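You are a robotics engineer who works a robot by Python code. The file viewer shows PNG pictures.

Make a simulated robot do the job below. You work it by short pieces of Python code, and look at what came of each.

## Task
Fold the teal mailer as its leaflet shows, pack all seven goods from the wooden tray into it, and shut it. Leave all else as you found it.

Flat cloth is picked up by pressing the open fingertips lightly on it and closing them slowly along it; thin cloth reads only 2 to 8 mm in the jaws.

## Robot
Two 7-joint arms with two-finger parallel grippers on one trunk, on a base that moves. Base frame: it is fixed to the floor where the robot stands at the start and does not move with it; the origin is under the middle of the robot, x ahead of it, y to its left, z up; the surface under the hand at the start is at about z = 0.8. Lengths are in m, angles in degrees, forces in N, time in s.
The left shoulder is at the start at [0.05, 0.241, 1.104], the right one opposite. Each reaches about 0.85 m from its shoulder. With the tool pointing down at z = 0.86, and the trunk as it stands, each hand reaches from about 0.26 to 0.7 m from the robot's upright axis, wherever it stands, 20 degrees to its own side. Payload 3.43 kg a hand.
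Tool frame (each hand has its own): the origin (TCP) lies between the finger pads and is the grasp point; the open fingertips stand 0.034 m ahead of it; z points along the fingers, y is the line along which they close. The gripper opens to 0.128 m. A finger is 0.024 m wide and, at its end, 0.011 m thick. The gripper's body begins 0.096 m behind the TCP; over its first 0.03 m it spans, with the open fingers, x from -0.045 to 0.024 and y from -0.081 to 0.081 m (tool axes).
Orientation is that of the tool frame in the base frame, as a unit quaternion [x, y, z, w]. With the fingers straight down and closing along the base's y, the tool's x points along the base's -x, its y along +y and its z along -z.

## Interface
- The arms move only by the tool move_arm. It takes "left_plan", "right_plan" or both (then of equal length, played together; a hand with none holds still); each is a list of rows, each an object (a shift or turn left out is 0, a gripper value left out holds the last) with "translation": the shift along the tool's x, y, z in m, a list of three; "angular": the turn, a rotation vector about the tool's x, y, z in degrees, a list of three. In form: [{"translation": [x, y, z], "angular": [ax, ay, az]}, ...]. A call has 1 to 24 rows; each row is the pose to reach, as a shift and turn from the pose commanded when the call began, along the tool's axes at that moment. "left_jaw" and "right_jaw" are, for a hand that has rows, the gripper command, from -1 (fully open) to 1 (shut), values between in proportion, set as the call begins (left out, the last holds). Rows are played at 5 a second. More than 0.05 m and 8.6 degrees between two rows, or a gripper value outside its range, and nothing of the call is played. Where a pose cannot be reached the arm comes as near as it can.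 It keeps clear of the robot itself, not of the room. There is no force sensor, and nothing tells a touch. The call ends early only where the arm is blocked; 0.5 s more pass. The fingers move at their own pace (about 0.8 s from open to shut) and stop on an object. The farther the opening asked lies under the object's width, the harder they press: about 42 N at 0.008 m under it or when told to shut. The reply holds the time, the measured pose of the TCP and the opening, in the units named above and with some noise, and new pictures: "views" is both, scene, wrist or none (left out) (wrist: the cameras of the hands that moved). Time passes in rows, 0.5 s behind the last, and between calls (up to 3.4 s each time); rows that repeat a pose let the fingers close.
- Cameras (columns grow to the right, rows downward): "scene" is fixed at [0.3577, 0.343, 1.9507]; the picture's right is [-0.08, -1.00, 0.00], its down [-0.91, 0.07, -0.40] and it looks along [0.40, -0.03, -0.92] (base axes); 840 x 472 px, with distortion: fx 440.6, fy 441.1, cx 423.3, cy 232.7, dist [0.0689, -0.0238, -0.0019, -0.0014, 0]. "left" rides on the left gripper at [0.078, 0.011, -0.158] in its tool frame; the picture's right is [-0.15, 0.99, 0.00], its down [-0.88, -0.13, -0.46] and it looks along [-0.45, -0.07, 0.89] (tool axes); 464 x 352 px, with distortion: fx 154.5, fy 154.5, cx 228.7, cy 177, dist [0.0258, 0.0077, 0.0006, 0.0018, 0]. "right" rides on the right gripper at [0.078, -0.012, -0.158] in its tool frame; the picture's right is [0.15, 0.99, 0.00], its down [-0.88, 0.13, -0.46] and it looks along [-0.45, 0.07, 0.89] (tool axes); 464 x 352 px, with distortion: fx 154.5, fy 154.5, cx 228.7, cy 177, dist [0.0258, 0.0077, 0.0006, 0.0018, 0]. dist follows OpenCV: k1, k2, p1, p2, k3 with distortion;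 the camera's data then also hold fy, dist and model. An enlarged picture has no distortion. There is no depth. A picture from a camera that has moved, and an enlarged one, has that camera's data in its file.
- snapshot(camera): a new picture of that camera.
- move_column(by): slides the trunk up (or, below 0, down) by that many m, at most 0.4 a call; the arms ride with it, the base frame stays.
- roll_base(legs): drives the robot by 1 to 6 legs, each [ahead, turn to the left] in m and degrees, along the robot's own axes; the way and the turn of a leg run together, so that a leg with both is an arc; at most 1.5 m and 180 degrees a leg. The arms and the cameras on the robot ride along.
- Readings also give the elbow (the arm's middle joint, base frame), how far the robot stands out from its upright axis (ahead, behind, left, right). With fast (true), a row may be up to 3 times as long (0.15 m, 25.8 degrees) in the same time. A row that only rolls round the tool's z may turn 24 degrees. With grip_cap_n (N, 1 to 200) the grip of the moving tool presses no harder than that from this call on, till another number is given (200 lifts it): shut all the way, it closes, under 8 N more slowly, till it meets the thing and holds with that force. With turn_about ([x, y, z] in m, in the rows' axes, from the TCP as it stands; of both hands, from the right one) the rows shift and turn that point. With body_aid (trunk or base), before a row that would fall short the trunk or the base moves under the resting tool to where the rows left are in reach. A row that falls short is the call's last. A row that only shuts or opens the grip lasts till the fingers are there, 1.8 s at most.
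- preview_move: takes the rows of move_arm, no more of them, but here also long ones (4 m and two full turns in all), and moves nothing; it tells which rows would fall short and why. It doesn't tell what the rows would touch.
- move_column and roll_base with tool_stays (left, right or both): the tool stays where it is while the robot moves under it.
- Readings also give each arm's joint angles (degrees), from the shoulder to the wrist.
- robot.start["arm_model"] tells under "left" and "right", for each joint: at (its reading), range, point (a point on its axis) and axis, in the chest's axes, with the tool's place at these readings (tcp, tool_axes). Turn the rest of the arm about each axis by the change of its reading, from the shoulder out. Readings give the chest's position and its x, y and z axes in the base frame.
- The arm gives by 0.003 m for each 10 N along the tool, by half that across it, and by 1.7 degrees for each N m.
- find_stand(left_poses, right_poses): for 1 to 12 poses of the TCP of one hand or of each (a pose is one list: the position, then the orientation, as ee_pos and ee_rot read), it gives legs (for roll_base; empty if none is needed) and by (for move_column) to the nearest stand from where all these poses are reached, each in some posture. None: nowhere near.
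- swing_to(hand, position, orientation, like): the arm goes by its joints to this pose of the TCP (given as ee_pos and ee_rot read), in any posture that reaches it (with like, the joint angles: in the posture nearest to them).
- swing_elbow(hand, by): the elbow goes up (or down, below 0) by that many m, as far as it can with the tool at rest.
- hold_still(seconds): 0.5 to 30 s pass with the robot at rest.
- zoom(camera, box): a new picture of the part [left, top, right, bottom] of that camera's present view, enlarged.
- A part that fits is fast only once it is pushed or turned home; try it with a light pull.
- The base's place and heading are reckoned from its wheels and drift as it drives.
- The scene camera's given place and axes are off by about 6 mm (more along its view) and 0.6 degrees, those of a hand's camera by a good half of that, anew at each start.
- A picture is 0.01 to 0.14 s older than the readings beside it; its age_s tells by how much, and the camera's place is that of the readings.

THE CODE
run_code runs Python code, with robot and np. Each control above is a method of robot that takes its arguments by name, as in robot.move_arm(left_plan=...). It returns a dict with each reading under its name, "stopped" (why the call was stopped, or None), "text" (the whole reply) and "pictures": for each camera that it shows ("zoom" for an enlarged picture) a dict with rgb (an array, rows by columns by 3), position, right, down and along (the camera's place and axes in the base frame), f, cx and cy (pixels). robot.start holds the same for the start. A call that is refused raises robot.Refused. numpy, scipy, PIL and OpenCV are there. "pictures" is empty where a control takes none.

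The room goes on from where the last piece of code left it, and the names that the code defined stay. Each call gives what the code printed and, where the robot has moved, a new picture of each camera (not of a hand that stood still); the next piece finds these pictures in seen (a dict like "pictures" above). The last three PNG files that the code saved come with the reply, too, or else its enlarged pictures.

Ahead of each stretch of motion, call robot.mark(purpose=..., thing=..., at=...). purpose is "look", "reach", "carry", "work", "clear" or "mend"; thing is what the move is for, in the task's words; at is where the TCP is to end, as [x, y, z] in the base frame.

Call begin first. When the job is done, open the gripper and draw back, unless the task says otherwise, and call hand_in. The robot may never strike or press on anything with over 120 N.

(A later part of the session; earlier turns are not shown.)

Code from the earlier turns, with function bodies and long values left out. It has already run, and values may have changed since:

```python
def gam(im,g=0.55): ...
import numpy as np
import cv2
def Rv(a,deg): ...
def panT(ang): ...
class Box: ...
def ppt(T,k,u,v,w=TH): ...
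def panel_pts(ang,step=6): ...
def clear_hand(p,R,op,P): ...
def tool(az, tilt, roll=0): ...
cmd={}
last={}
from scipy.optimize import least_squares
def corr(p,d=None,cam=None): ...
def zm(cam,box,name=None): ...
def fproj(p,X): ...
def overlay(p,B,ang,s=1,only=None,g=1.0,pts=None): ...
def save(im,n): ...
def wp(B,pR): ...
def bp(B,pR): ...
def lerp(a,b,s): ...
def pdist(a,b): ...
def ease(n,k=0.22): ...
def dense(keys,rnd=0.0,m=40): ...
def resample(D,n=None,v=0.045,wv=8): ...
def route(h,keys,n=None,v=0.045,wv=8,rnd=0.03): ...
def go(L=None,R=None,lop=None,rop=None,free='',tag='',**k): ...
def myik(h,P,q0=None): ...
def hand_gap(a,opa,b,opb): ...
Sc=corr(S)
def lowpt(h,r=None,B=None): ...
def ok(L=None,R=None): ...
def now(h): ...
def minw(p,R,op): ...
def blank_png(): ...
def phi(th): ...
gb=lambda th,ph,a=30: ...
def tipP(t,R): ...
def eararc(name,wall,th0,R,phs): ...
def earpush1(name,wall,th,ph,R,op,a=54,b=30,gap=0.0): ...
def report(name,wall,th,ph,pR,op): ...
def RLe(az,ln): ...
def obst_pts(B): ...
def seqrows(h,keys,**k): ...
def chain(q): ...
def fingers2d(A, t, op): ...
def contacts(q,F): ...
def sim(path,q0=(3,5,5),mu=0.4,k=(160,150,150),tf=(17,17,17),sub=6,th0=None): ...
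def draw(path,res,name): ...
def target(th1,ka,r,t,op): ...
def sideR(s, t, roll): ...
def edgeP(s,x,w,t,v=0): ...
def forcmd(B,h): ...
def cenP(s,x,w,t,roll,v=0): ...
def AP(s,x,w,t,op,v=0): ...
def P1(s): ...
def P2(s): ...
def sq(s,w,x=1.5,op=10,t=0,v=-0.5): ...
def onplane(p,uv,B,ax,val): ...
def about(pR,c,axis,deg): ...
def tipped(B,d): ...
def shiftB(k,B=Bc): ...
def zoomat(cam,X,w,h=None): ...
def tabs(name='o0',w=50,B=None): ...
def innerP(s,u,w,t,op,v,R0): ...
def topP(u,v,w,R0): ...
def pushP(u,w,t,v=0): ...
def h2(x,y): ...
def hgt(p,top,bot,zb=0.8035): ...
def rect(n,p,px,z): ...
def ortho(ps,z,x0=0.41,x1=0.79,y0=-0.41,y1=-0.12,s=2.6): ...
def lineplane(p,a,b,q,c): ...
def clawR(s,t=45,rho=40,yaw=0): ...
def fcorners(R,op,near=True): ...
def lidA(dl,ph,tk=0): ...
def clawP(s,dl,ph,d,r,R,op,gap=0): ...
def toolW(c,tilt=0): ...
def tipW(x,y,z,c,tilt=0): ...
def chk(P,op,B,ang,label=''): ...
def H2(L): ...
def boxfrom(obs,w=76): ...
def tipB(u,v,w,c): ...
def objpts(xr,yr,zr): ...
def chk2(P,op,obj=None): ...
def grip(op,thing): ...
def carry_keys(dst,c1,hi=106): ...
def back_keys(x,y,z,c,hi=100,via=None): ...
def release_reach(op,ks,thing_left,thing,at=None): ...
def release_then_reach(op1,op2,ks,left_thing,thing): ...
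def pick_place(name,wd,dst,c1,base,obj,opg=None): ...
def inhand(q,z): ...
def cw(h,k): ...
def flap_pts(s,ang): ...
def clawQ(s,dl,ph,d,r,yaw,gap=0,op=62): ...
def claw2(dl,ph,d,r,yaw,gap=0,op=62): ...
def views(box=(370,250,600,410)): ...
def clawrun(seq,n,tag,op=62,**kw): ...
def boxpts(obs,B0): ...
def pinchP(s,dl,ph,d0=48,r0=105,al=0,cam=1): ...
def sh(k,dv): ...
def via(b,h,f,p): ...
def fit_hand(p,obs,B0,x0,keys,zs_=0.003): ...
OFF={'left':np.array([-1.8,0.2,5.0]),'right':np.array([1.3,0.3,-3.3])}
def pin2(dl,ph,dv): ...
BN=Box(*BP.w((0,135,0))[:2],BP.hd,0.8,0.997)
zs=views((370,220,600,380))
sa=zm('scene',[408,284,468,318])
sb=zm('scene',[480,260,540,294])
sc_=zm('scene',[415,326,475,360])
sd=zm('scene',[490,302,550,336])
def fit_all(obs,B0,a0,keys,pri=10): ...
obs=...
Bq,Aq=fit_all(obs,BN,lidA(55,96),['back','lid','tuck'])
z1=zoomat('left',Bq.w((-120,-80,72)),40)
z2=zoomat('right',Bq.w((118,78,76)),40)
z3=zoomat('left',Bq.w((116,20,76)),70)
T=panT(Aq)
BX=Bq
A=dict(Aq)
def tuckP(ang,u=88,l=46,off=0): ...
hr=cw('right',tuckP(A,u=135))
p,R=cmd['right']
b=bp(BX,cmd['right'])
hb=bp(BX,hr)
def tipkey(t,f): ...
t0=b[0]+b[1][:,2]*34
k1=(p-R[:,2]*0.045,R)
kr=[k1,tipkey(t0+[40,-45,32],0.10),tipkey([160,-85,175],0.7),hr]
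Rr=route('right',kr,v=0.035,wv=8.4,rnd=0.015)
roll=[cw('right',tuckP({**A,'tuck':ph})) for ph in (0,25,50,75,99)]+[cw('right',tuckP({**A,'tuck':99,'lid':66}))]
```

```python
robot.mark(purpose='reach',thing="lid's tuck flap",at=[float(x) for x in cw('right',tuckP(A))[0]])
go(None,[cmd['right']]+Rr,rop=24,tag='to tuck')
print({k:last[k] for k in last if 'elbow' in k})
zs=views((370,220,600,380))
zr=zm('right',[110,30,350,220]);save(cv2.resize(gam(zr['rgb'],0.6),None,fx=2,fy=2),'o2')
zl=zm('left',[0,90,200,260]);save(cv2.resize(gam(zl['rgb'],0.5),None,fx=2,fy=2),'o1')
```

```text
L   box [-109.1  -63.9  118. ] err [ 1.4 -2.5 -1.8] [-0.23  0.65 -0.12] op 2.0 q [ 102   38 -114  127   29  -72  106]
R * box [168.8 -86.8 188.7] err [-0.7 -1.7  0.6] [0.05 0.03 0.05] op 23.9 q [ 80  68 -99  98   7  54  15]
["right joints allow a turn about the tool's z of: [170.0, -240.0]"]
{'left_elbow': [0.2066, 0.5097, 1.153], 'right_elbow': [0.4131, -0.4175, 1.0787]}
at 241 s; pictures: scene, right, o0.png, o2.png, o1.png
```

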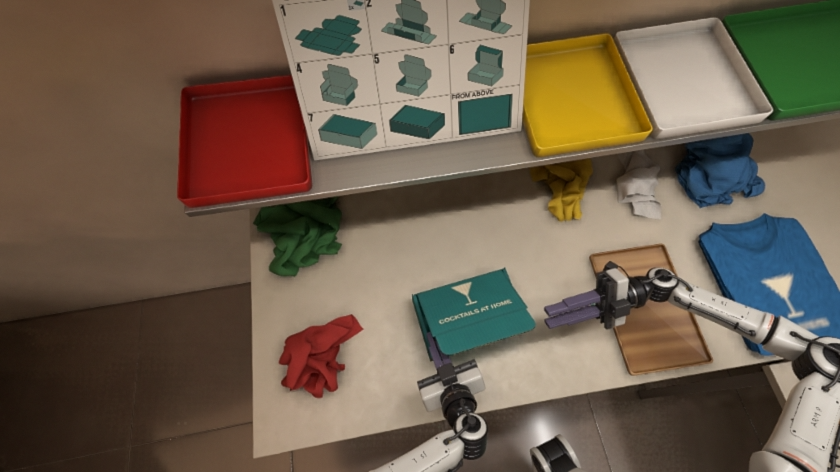

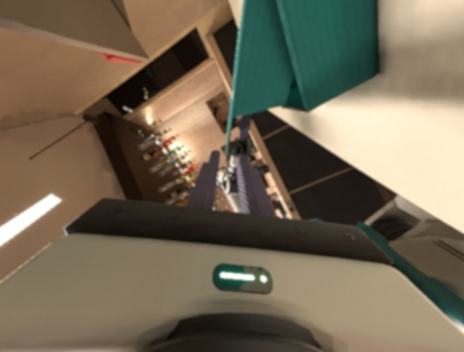

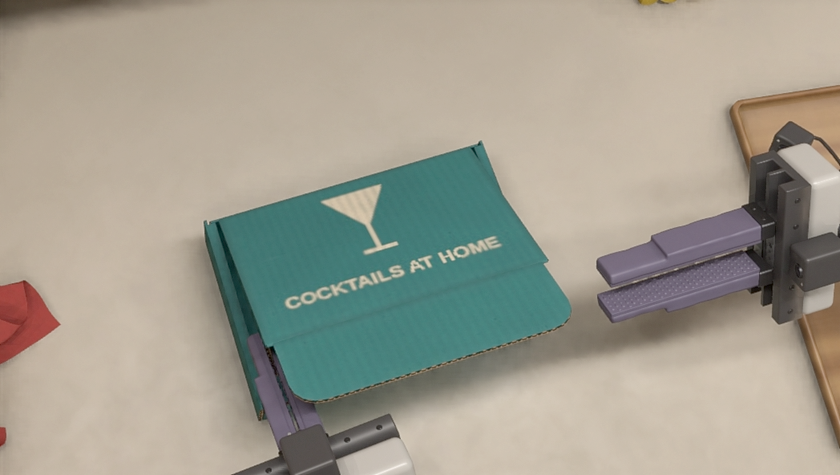

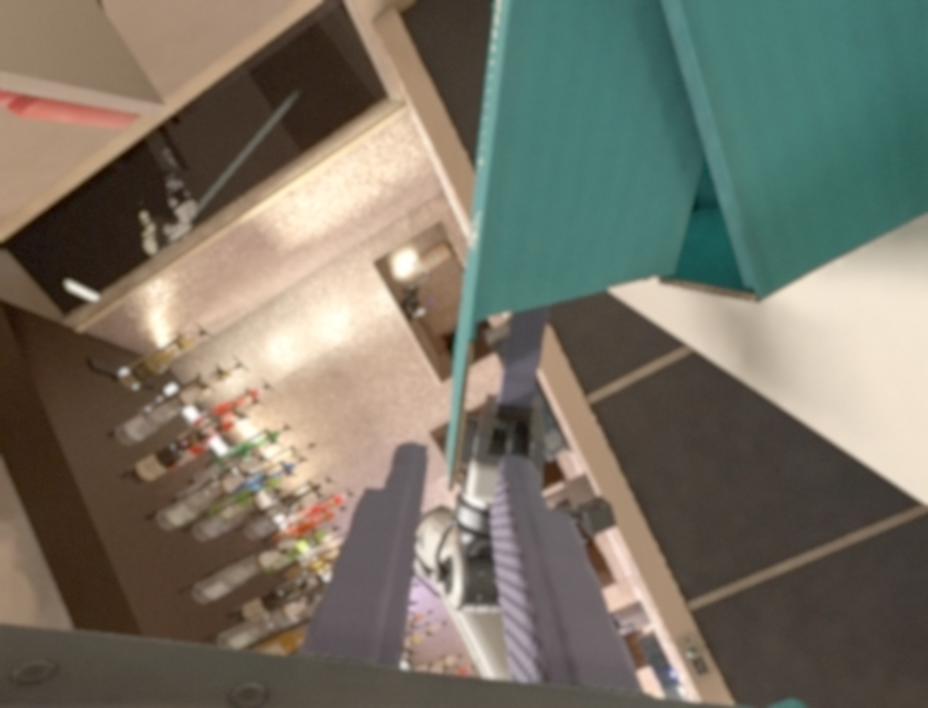

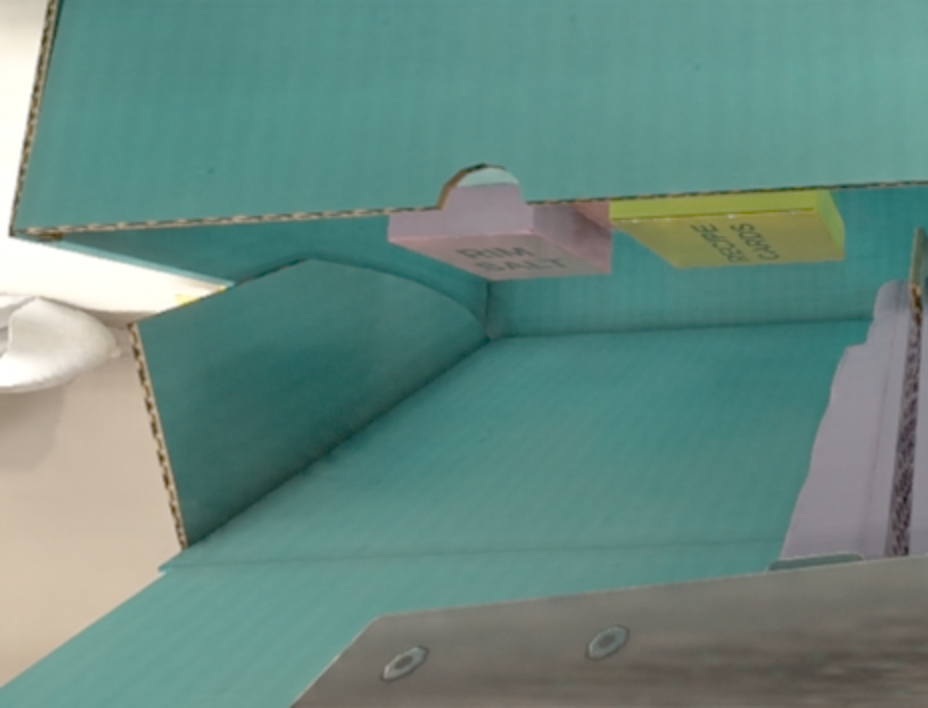

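```python
zr2=zm('right',[200,70,320,170]);save(overlay(corr(zr2),BX,A,s=2,g=0.6),'o0');save(cv2.resize(gam(zr2['rgb'],0.6),None,fx=2,fy=2),'o1')
T=panT(A);Ql,tl=T['lid']
def inlid(p,q,u): 
    X=onplane(corr(p),q,BX,0,u);Y=Ql.T@(X-tl);return np.round([Y[1]-153.3,Y[2]-1.5],1)
print('left cam: root',inlid(zl,h2(184,545),112.7),'lid corner',inlid(zl,h2(162,568),112.7),'outer',inlid(zl,h2(134,324),115),'low corner',inlid(zl,h2(310,259),114))
print('right cam: root',inlid(zr,h2(476,320),114),'outer',inlid(zr,h2(669,274),116),'tuck tip',inlid(zr,h2(450,486),92))
print('wall corner',np.round(onplane(corr(zr),h2(762,298),BX,0,125.5),1))
a=now('right');print(np.round(BX.b(a[0]),1));blank_png()
```

```text
left cam: root [144.7  -0.7] lid corner [151.9  -2.7] outer [122.4  60.8] low corner [64.9 61.8]
right cam: root [149.1  -0.4] outer [128.   59.9] tuck tip [218.4  -2.2]
wall corner [125.5 -80.9  77.6]
[168.1 -87.4 188.4]
at 241 s; pictures: o0.png, o1.png, none.png
```

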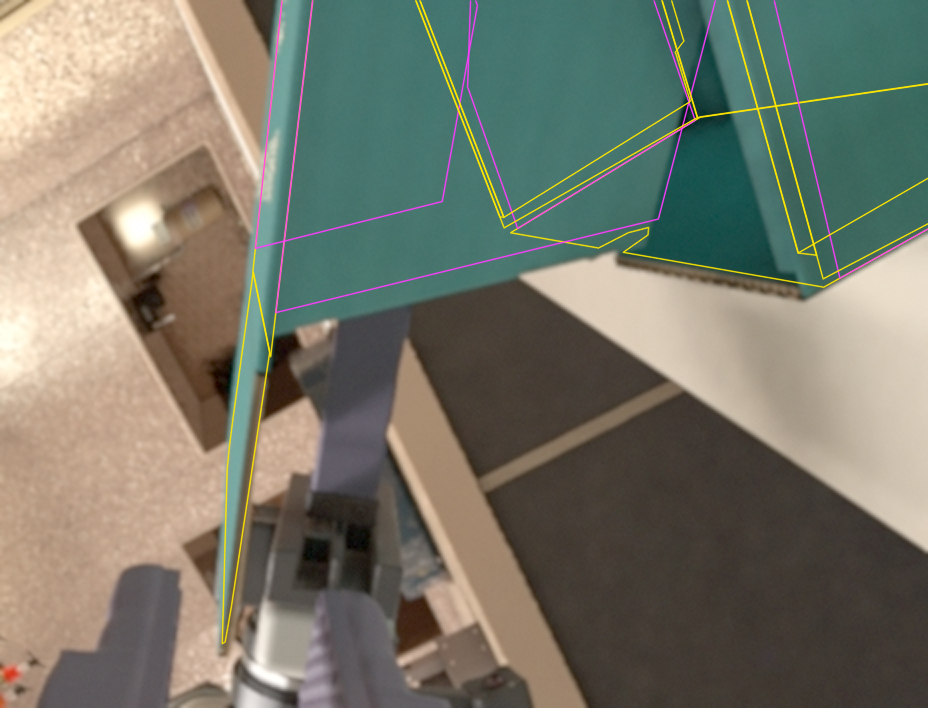

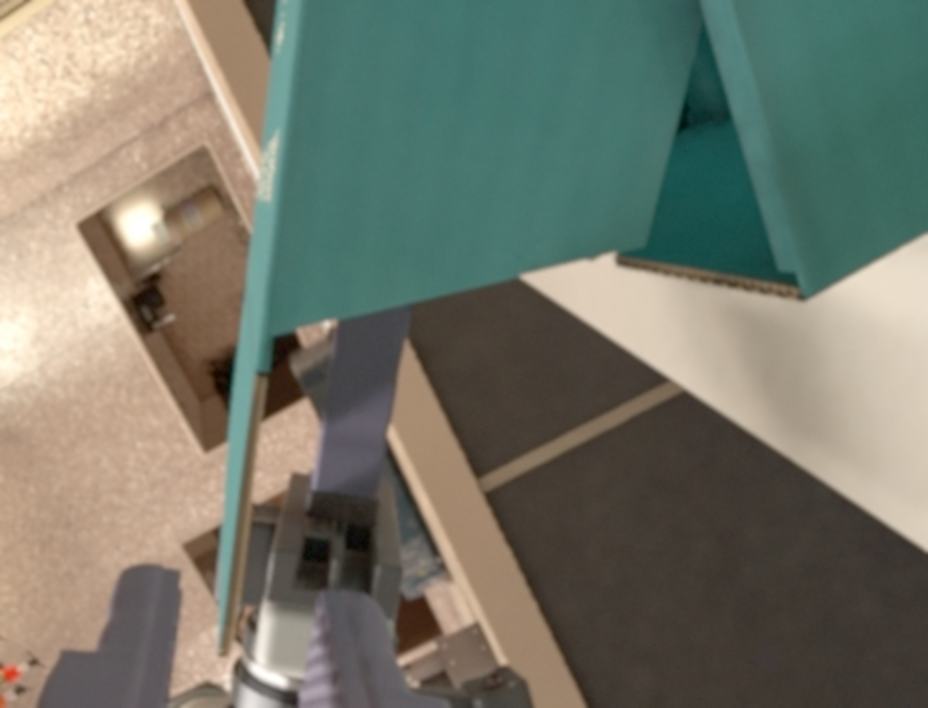

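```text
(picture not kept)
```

```python
OFF['right']=np.array([1.0,-1.1,1.3])
g=cw('right',tuckP(A,u=85,l=45))
go(None,route('right',[g],n=3),tag='tuck in')
go(None,[g],rop=0,tag='tuck pinch')
print('now',np.round(BX.b(now('right')[0]),1),'model',np.round(tuckP(A,u=85,l=45)[0],1))
Rdown=tool(0,0,0)
def holdL(v,op,t,lean=15,upad=-118.5,dn=0):
    R=Rv((1,0,0),lean)@Rv((0,-1,0),t)@Rdown;sg=-np.sign(R[0,1])
    a=R@np.array([12,sg*op/2,34.]);e=R@np.array([0,sg,0]);s=(-125.3-upad)/e[0]
    return np.array([upad,v,75.8-e[2]*s-dn])-a,R
pp=panel_pts(A,2.5)
for v,op,t in ((15,100,24),(22,100,24),(28,100,24),(10,112,26)):
    k=holdL(v,op,t);print(v,op,t,np.round(k[0]),{n:clear_hand(k[0],k[1],op,pp[n]) for n in ('lid','tuck','dustL','stripL','outL')},np.round(myik('left',dense([cmd['left'],wp(BX,k)],0,10))[-1]),hand_gap(wp(BX,k),op,cmd['right'],3))
```

```text
L   box [-109.1  -63.9  118. ] err [ 1.4 -2.5 -1.8] [-0.23  0.65 -0.12] op 2.0 q [ 102   38 -114  127   29  -72  106]
R * box [118.9 -86.4 190.8] err [-1.1 -0.5  0.4] [0.05 0.03 0.05] op 23.9 q [ 79  63 -97 100   7  46  15]
["right joints allow a turn about the tool's z of: [180.0, -240.0]"]
L   box [-109.1  -63.9  117.9] err [ 1.4 -2.5 -1.9] [-0.23  0.65 -0.12] op 2.0 q [ 102   38 -114  127   29  -72  106]
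R * box [119.4 -85.8 191.9] err [-0.6  0.1  1.5] [ 0.22 -0.07  0.08] op 2.1 q [ 79  63 -97 100   7  46  14]
["right joints allow a turn about the tool's z of: [180.0, -240.0]"]
now [119.6 -87.6 191.5] model [119.  -84.8 189.1]
15 100 24 [-87.  13. 131.] {'lid': (-3.2, 'f-0'), 'tuck': (40.0, 'f-1'), 'dustL': (7.2, 'f+0'), 'stripL': (1.6, 'f+0'), 'outL': (1.7, 'f+0')} [ 84.  29. -73.  75.  92. -76.  33.   0.   0.] (134.2, 'f-1')
22 100 24 [-87.  20. 131.] {'lid': (-0.5, 'f-0'), 'tuck': (46.7, 'f-1'), 'dustL': (6.9, 'f+0'), 'stripL': (1.9, 'f+0'), 'outL': (1.5, 'f+0')} [ 84.  28. -73.  73.  92. -76.  32.   0.   0.] (137.5, 'f-1')
28 100 24 [-87.  26. 131.] {'lid': (2.0, 'f-0'), 'tuck': (52.0, 'cam'), 'dustL': (6.5, 'f+0'), 'stripL': (1.9, 'f+0'), 'outL': (1.5, 'f+0')} [ 84.  27. -73.  71.  92. -76.  31.   0.   0.] (140.6, 'f-1')
10 112 26 [-83.   7. 135.] {'lid': (-1.0, 'f-0'), 'tuck': (35.2, 'f-1'), 'dustL': (7.6, 'f+0'), 'stripL': (1.8, 'f+0'), 'outL': (1.6, 'f+0')} [ 83.  30. -72.  77.  93. -75.  33.   0.   0.] (122.7, 'f-1')
at 243 s; pictures: scene, right
```

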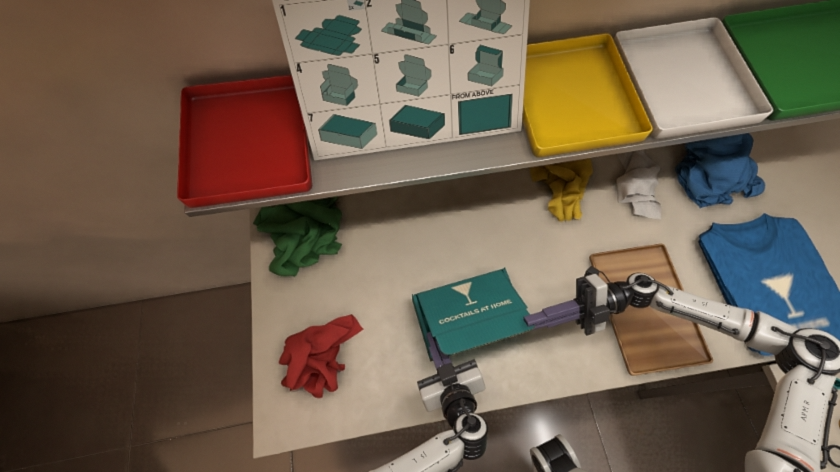

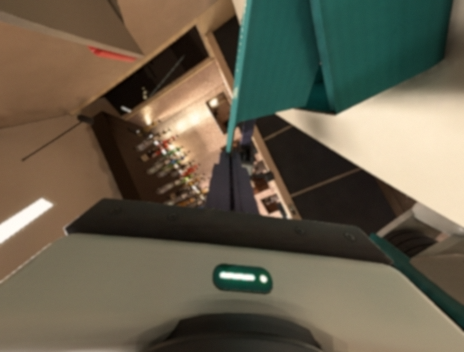

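```python
OFF['left']=np.array([-1.2,0.5,4.8]);OPL=108
A['dustL']=88;pp=panel_pts(A,2.5)
for v in (20,25,30):
    k=holdL(v,OPL,26);print(v,{n:clear_hand(k[0],k[1],OPL,pp[n]) for n in ('lid','tuck','dustL','stripL')})
VL=27
kh=holdL(VL,OPL,26);hov=(kh[0]-kh[1][:,2]*16,kh[1])
p,R=cmd['left'];b=bp(BX,cmd['left']);t0=b[0]+b[1][:,2]*34
def tipkeyL(t,f): return wp(BX,tipP(t,lerp(b,hov,f)[1]))
th=hov[0]+hov[1][:,2]*34;print(np.round(t0),np.round(th))
k1=[(p-R[:,2]*0.047,R),tipkeyL(t0+[-45,-42,32],0.12),tipkeyL([-165,-55,165],0.45)]
k2=[tipkeyL([-135,-5,178],0.85),tipkeyL(th+[-14,0,32],1),cw('left',hov)]
Dl=dense([cmd['left']]+k1+k2,0.02);Ll=resample(Dl,None,0.035,8.4)
kk=next(i for i,r in enumerate(Ll) if BX.b(r[0]+r[1][:,2]*0.034)[2]>150);print(len(Ll),kk)
chk(Ll[:kk+1],20,BX,A,'L1');chk(Ll[kk+1:],OPL,BX,A,'L2');print(ok(Ll),[hand_gap(x,OPL,cmd['right'],3)[0] for x in Ll[::3]])
```

```text
20 {'lid': (1.9, 'f-0'), 'tuck': (44.9, 'f-1'), 'dustL': (4.8, 'f+0'), 'stripL': (1.6, 'f+0')}
25 {'lid': (4.7, 'f-0'), 'tuck': (49.7, 'f-1'), 'dustL': (5.0, 'f+0'), 'stripL': (1.9, 'f+0')}
30 {'lid': (7.3, 'f-0'), 'tuck': (54.5, 'f-1'), 'dustL': (5.0, 'f+0'), 'stripL': (1.6, 'f+0')}
[-111.  -34.  100.] [-77.  29. 119.]
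11 4
L1 [(4.7, 'f+0'), (12.1, 'f+0'), (19.7, 'f-0'), (29.8, 'f-0'), (30.3, 'f-0')]
L2 [(10.4, 'f-0'), (30.9, 'f-0'), (41.1, 'f-0'), (34.9, 'f+0'), (19.5, 'f+0'), (13.7, 'f+0')]
True [127.9, 178.1, 168.8, 139.7]
at 243 s; pictures: scene
```

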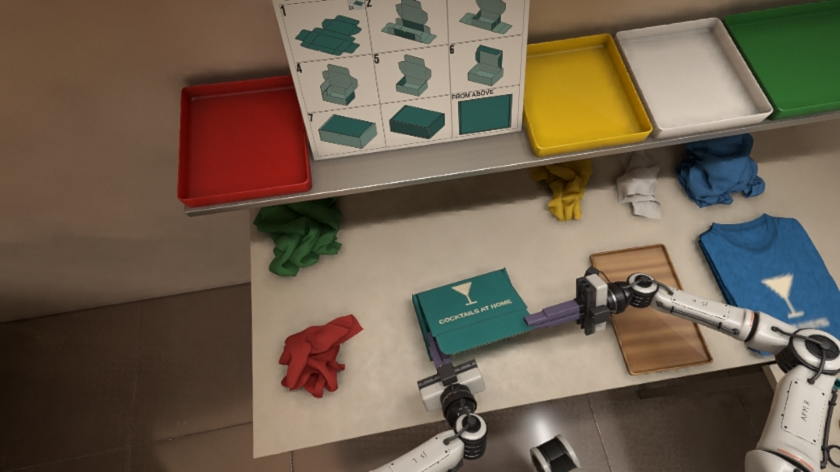

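```python
VL=32
kh=holdL(VL,OPL,26);hov=(kh[0]-kh[1][:,2]*14,kh[1]);th=hov[0]+hov[1][:,2]*34
k1=[(p-R[:,2]*0.050,R),tipkeyL(t0+[-45,-44,33],0.12),tipkeyL([-168,-58,168],0.45)]
k2=[tipkeyL([-138,-5,180],0.85),tipkeyL(th+[-14,0,32],1),cw('left',hov)]
Dl=dense([cmd['left']]+k1+k2,0.015);Ll=resample(Dl,None,0.028,8.4)
kk=next(i for i,r in enumerate(Ll) if BX.b(r[0]+r[1][:,2]*0.034)[2]>160);print(len(Ll),kk)
chk(Ll[:kk+1],20,BX,A,'L1');chk(Ll[kk+1:],OPL,BX,A,'L2')
robot.mark(purpose='reach',thing='left wall of the mailer: steady the box',at=[float(x) for x in cw('left',kh)[0]])
if ok(Ll):
    go([cmd['left']]+Ll[:kk+1],lop=20,tag='L out') and go(Ll[kk+1:],lop=OPL,tag='L hover')
zs=views((370,220,600,380))
zl=zm('left',[120,60,360,230]);save(cv2.resize(gam(zl['rgb'],0.6),None,fx=2,fy=2),'o1')
save(overlay(corr(zl),BX,A,s=2,g=0.6),'o2')
```

```text
14 6
L1 [(4.7, 'f+0'), (5.6, 'f+0'), (17.7, 'f-0'), (21.2, 'f-0'), (32.0, 'f-0'), (33.3, 'f-0'), (31.4, 'f-0')]
L2 [(21.9, 'f-0'), (39.3, 'f-0'), (42.8, 'f-0'), (41.2, 'f+0'), (25.2, 'f+0'), (16.8, 'f+0'), (12.9, 'f+0')]
L * box [-170.4  -66.7  192.6] err [ 0.6  1.4 -4.1] [0.28 0.74 0.07] op 19.7 q [ 117   56 -109  115   85  -54   57]
R   box [119.5 -86.1 191.7] err [-0.5 -0.2  1.3] [ 0.22 -0.07  0.08] op 2.1 q [ 79  63 -97 100   8  46  14]
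["left joints allow a turn about the tool's z of: [230.0, -110.0]"]
L * box [-90.1  25.7 147.4] err [ 2.1 -1.1 -4. ] [-0.12  0.71  0.12] op 107.6 q [ 102   28 -102   69  117  -63   25]
R   box [119.5 -86.2 191.1] err [-0.5 -0.3  0.7] [ 0.14 -0.08 -0.  ] op 2.1 q [  82   63 -100  101    9   46   13]
["left joints allow a turn about the tool's z of: [200.0, -170.0]"]
at 247 s; pictures: scene, left, o0.png, o1.png, o2.png
```

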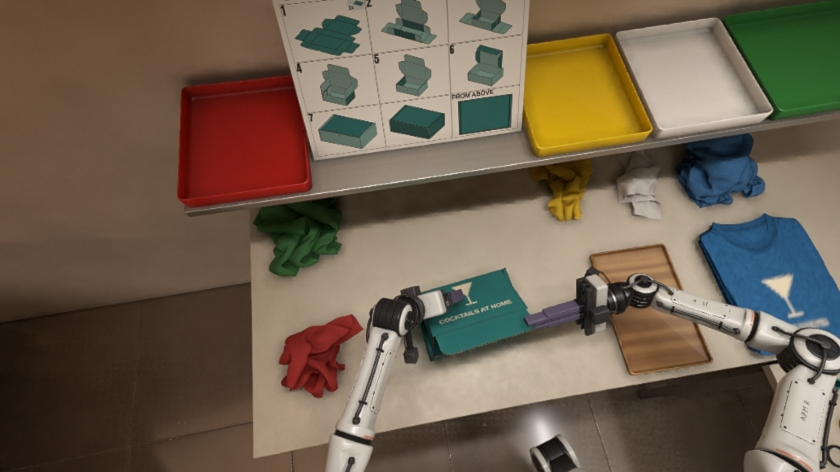

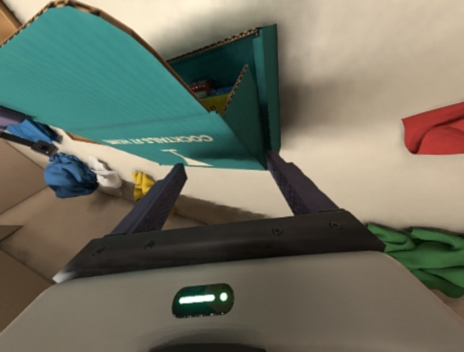

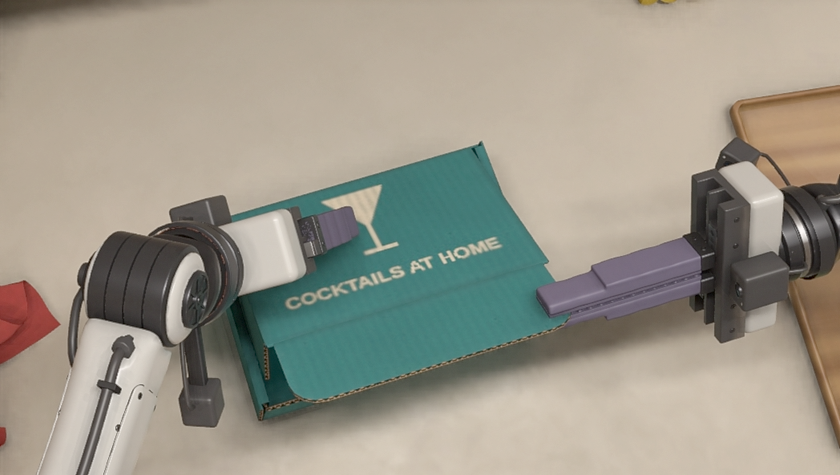

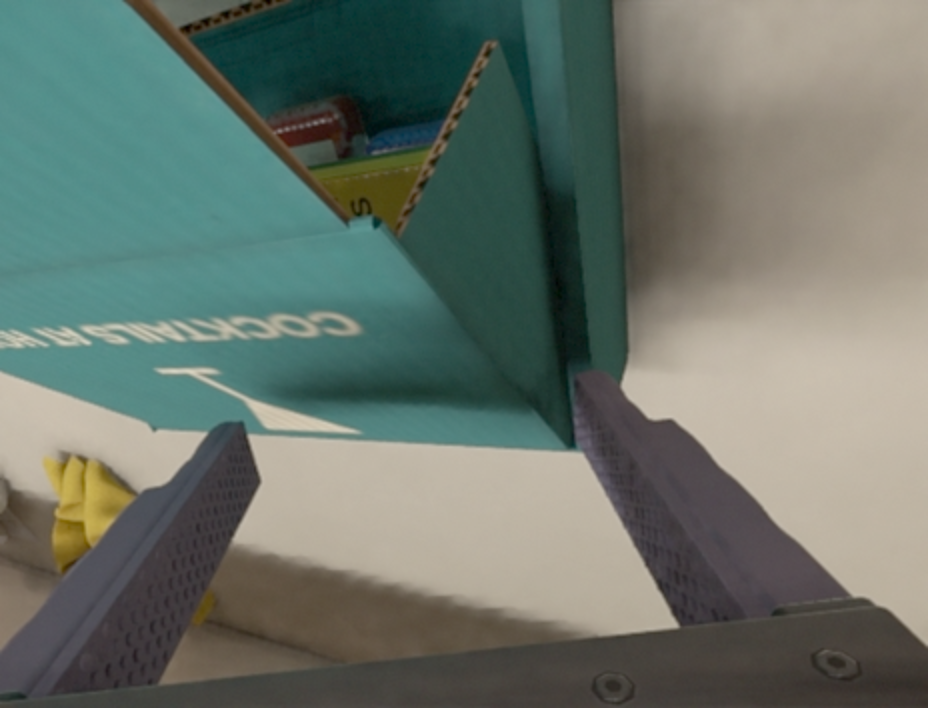

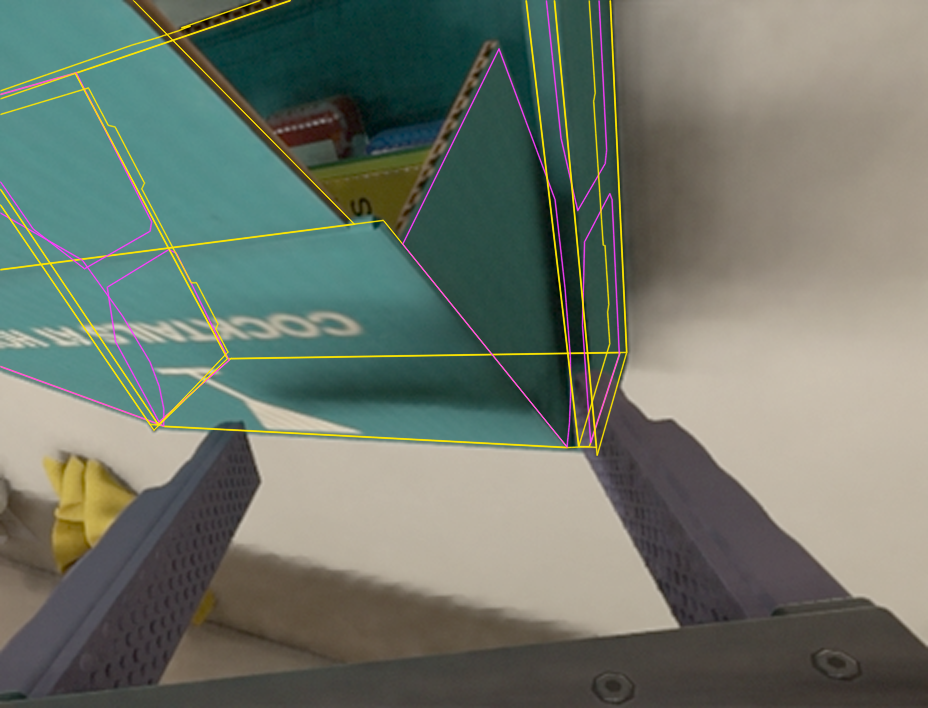

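```python
def AT(th,ph,back=92.3): return {**A,'back':back,'lid':180-th-back,'tuck':ph}
for ph in (96,98,100,102):
    a=AT(30,ph);k=tuckP(a,85,45);P,_=flap_pts(1,a);print(ph,clear_hand(k[0],k[1],2.5,P),np.round(ppt(panT(a),'tuck',0,372.5,0),1))
kp=(kh[0]+np.array([2,0,-8.]),kh[1])
robot.mark(purpose='work',thing='left wall of the mailer: steady the box',at=[float(x) for x in cw('left',kp)[0]])
go([cw('left',(kh[0]-kh[1][:,2]*5,kh[1])),cw('left',(kh[0]+np.array([0.5,0,-2.]),kh[1])),cw('left',kp)],tag='L press')
zl=zm('left',[140,110,320,215]);save(cv2.resize(gam(zl['rgb'],0.6),None,fx=2,fy=2),'o1');blank_png();save(np.zeros((8,8,3),np.uint8),'none2')
print(np.round(lowpt('left'),1))
```

```text
96 (2.9, 'f+0') [  0.  -83.8  91.7]
98 (1.7, 'f+0') [  0.  -81.7  90.7]
100 (0.5, 'f+0') [  0.  -79.6  89.8]
102 (-0.6, 'f+0') [  0.  -77.4  89. ]
L * box [-84.5  29.7 133.3] err [-0.4 -0.4  2. ] [0.04 1.16 0.21] op 107.4 q [ 101   26 -103   68  117  -61   25]
R   box [119.6 -86.1 191.1] err [-0.4 -0.2  0.7] [ 0.14 -0.08 -0.  ] op 2.1 q [  81   63 -100  100   10   46   13]
["left joints allow a turn about the tool's z of: [200.0, -170.0]"]
[[ -21.3   20.1  122.1]
 [ -21.2   43.4  128.3]
 [-119.1   32.    78.5]
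 [-119.    55.3   84.7]]
at 248 s; pictures: scene, left, o1.png, none.png, none2.png
```

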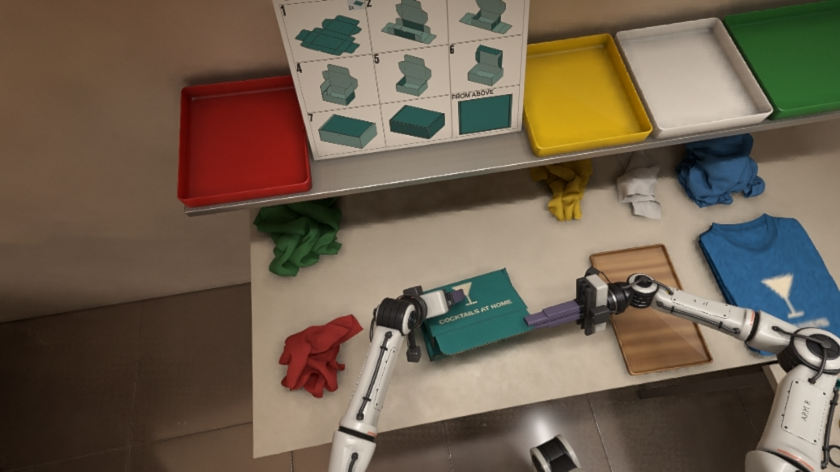

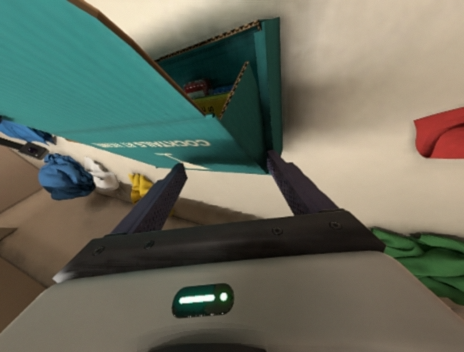

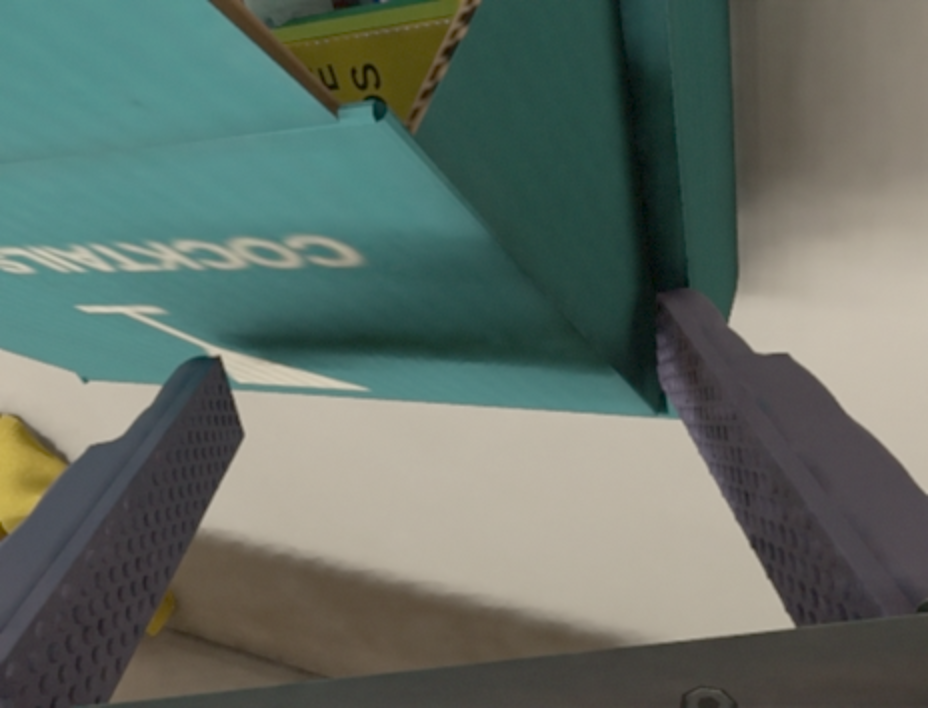

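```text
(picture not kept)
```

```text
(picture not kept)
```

```python
e=ease(16);Rr=[]
for s in e:
    s2=max(0,(s-0.4)/0.6);Rr.append(cw('right',tuckP(AT(34.8-4.8*s2,-1.9+101.9*s,92.3-2.8*s2),85,45)))
print(max(pdist(x,y)[1] for x,y in zip(Rr,Rr[1:])),min(minw(*bp(BX,x),3) for x in Rr))
robot.mark(purpose='work',thing="lid's tuck flap: fold in",at=[float(x) for x in Rr[-1][0]])
if ok(None,Rr): go(None,Rr,tag='tuck roll')
print({k:last[k] for k in last if 'elbow' in k})
Anow=AT(30,100,89.5)
zs=views((370,220,600,380))
zr=zm('right',[150,70,310,215]);save(cv2.resize(gam(zr['rgb'],0.5),None,fx=2,fy=2),'o2')
zl=zm('left',[140,0,310,130]);save(cv2.resize(gam(zl['rgb'],0.5),None,fx=2,fy=2),'o1')
```

```text
8.335861650485448 47.3
L   box [-83.   31.2 133. ] err [1.1 1.1 1.7] [0.18 1.36 0.26] op 107.8 q [ 101   26 -103   69  117  -61   26]
R * box [120.8 -70.2 111.3] err [ 0.8 -1.7  0.9] [-0.41 -0.02  0.41] op 2.1 q [ 54  56 -75  88  -7  52 -90]
["right joints allow a turn about the tool's z of: [290.0, -120.0]"]
{'left_elbow': [0.2546, 0.4671, 1.1539], 'right_elbow': [0.4217, -0.3744, 0.9964]}
at 251 s; pictures: scene, right, o0.png, o2.png, o1.png
```

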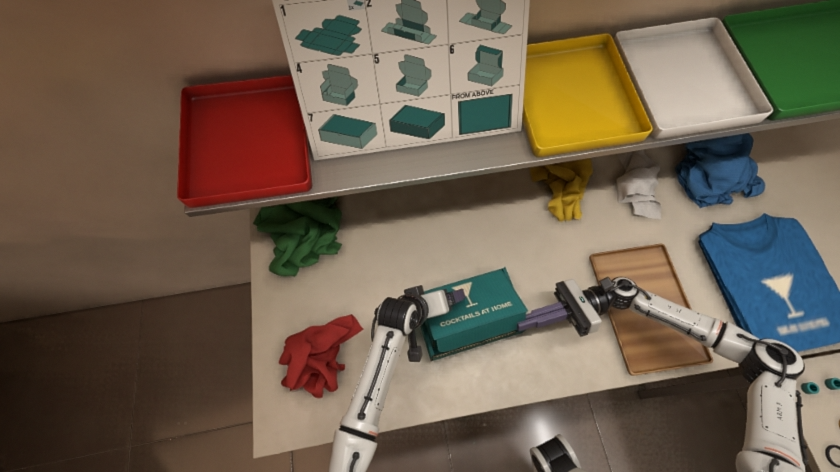

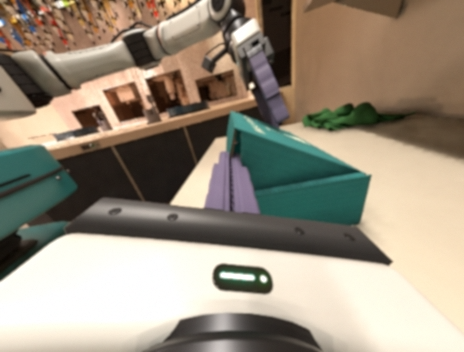

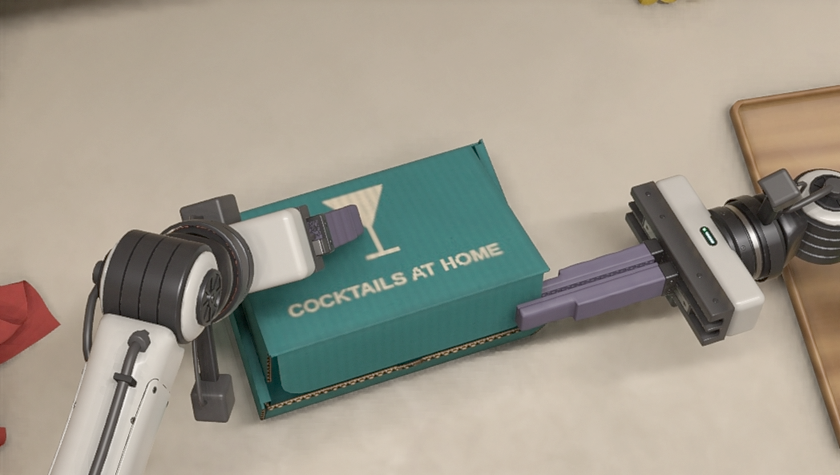

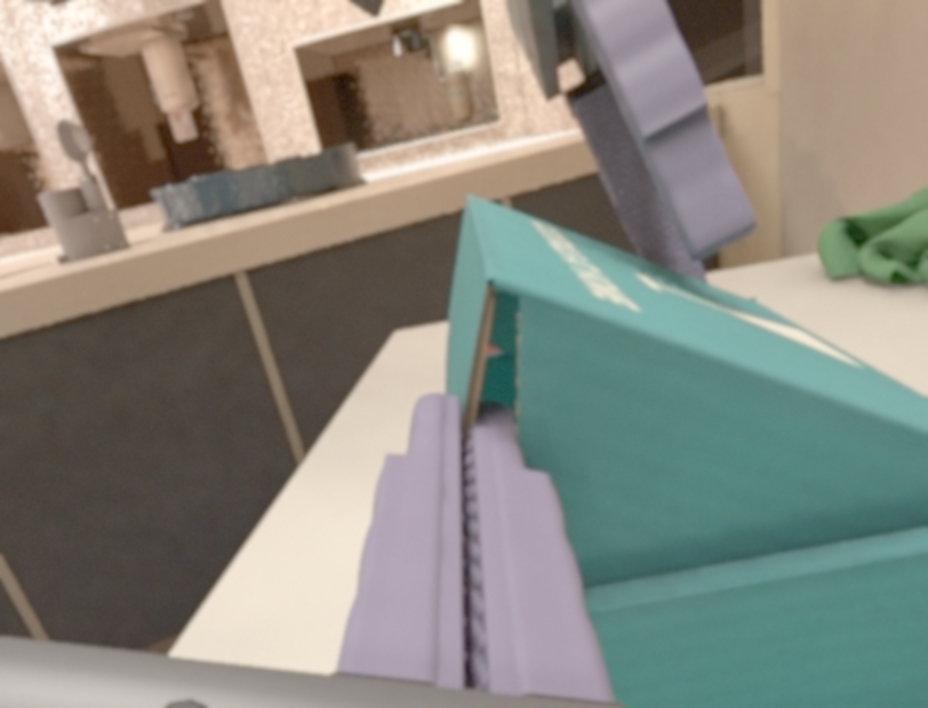

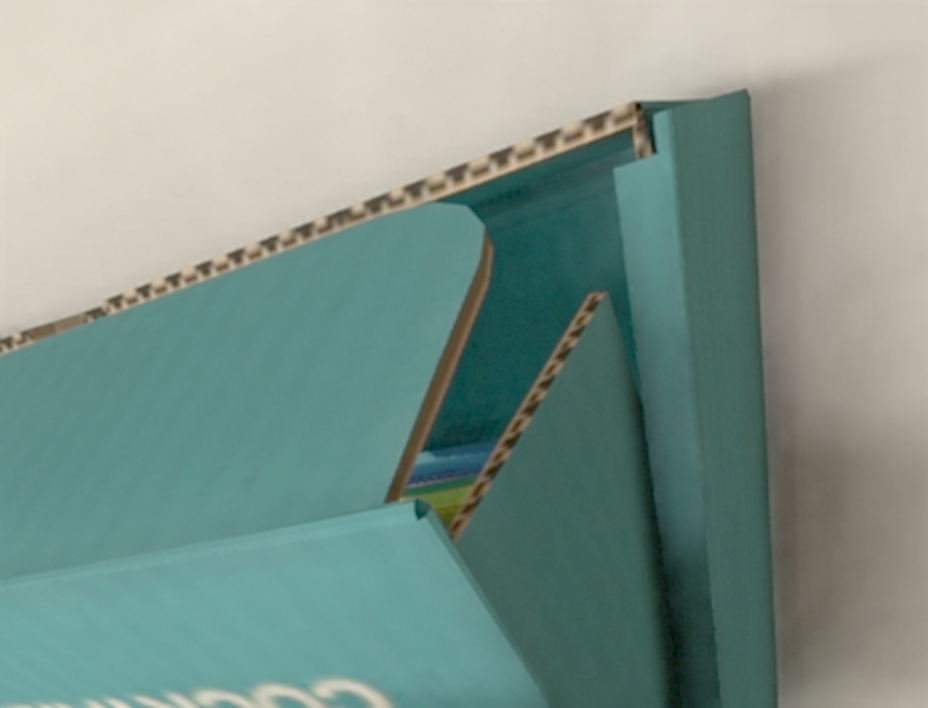

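```python
print('left cam at',np.round(BX.b(corr(zl)['position']),1),'scene at',np.round(BX.b(Sc['position'])))
z1=zoomat('left',BX.w((-85,-78,80)),36);z2=zoomat('left',BX.w((-20,-78,80)),36)
sa=zm('scene',[424,340,464,363]);sb=zm('scene',[485,320,525,343]);sc_=zm('scene',[488,260,528,283])
save(np.hstack([cv2.resize(gam(z['rgb'],0.5),None,fx=1.5,fy=1.5) for z in (z1,z2)]),'o0');save(np.vstack([gam(z['rgb'],0.55)[:470] for z in (sa,sb)]),'o1');save(gam(sc_['rgb'],0.55),'o2')
```

```text
left cam at [-161.   -80.2  242.2] scene at [-189. -211. 1149.]
at 251 s; pictures: o0.png, o1.png, o2.png
```

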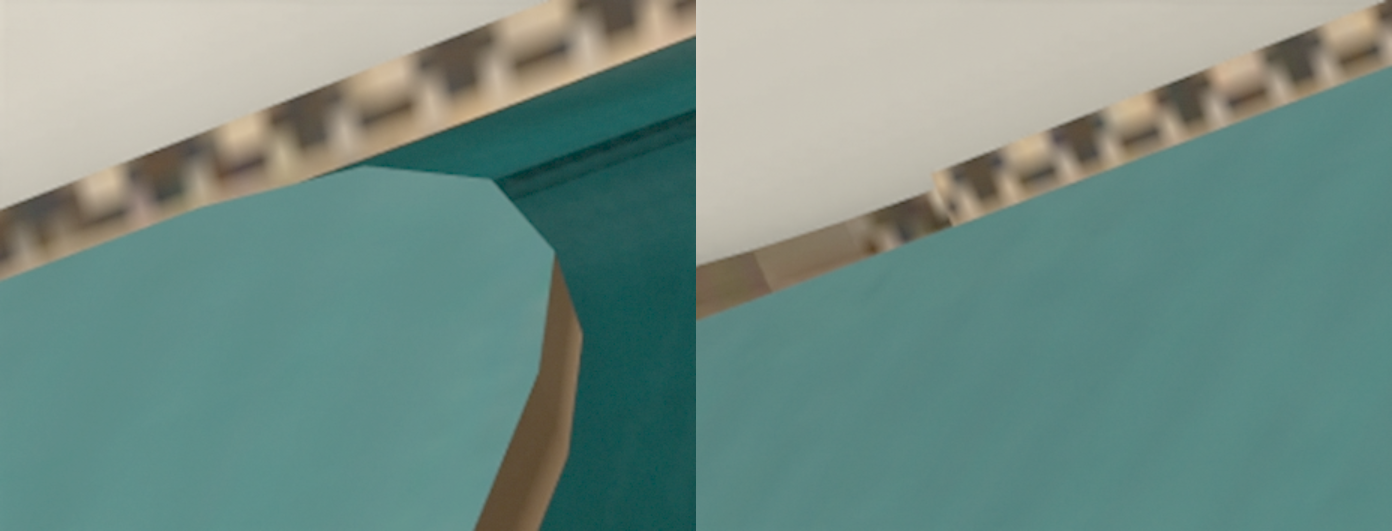

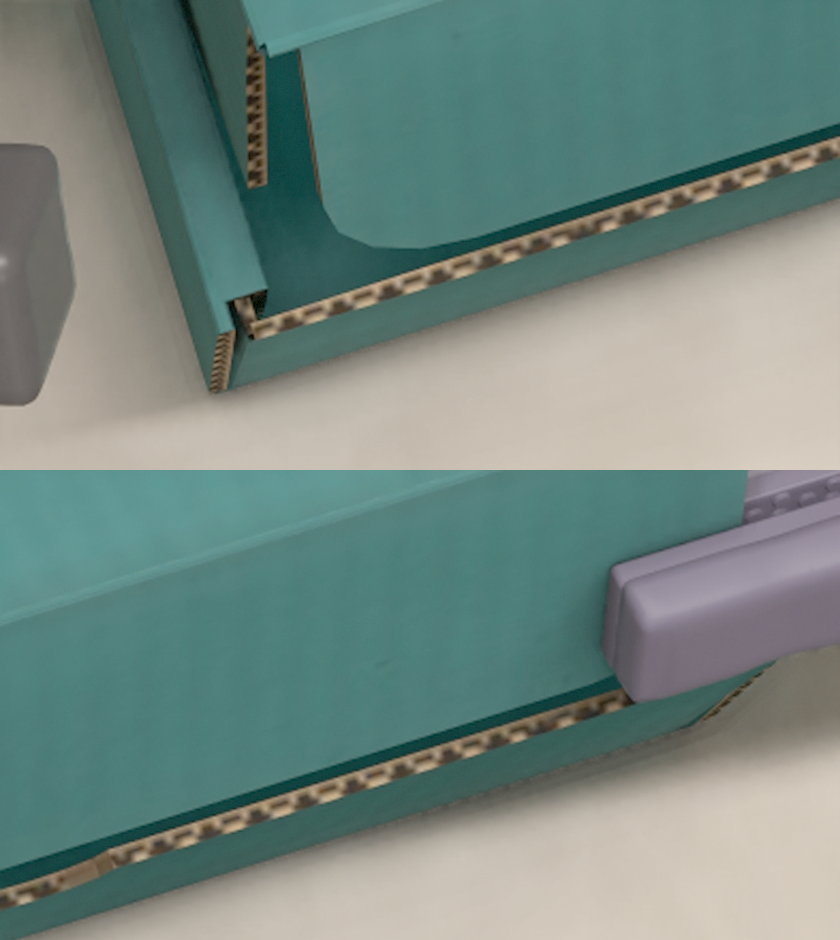

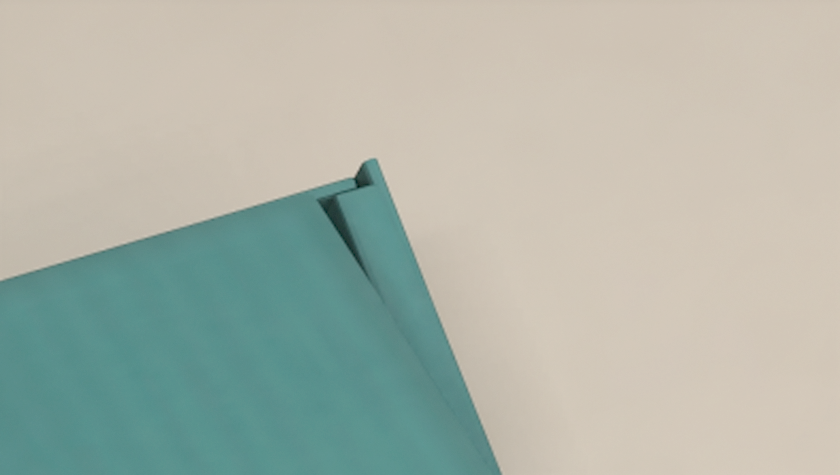

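```python
e=ease(6);Rr=[cw('right',tuckP(AT(30+1.5*s,100-38*s,89.5+2.0*s),85,45)) for s in e]
robot.mark(purpose='clear',thing="lid's tuck flap: creased; change to its outer face",at=[float(x) for x in cw('right',tuckP(AT(31.5,60,91.5),128,45))[0]])
go(None,Rr,tag='tuck ease')
Rr=[cmd['right']]+route('right',[cw('right',tuckP(AT(32,57,92),128,45))],n=3)
go(None,Rr,rop=26,tag='tuck out')
zs=views((370,220,600,380))
zr=zm('right',[150,50,350,215]);save(cv2.resize(gam(zr['rgb'],0.5),None,fx=2,fy=2),'o2')
zl=zm('left',[100,0,320,190]);save(cv2.resize(gam(zl['rgb'],0.5),None,fx=2,fy=2),'o1')
```

```text
L   box [-83.   31.3 133. ] err [1.1 1.2 1.7] [0.4  1.33 0.31] op 107.9 q [ 101   26 -103   68  117  -61   26]
R * box [119.3 -92.9 134.6] err [-0.7 -0.5  1.3] [-0.21  0.21  0.16] op 2.1 q [ 62  61 -84  97   0  48 -54]
["right joints allow a turn about the tool's z of: [260.0, -160.0]"]
L   box [-83.2  31.4 133.2] err [0.9 1.4 1.9] [0.26 1.2  0.39] op 107.9 q [ 101   26 -103   68  117  -61   26]
R * box [161.7 -93.7 139.3] err [-1.2  0.7  1.1] [ 0.23  0.05 -0.02] op 26.0 q [ 62  66 -84  96   1  53 -49]
["right joints allow a turn about the tool's z of: [240.0, -170.0]"]
at 255 s; pictures: scene, right, o0.png, o2.png, o1.png
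```

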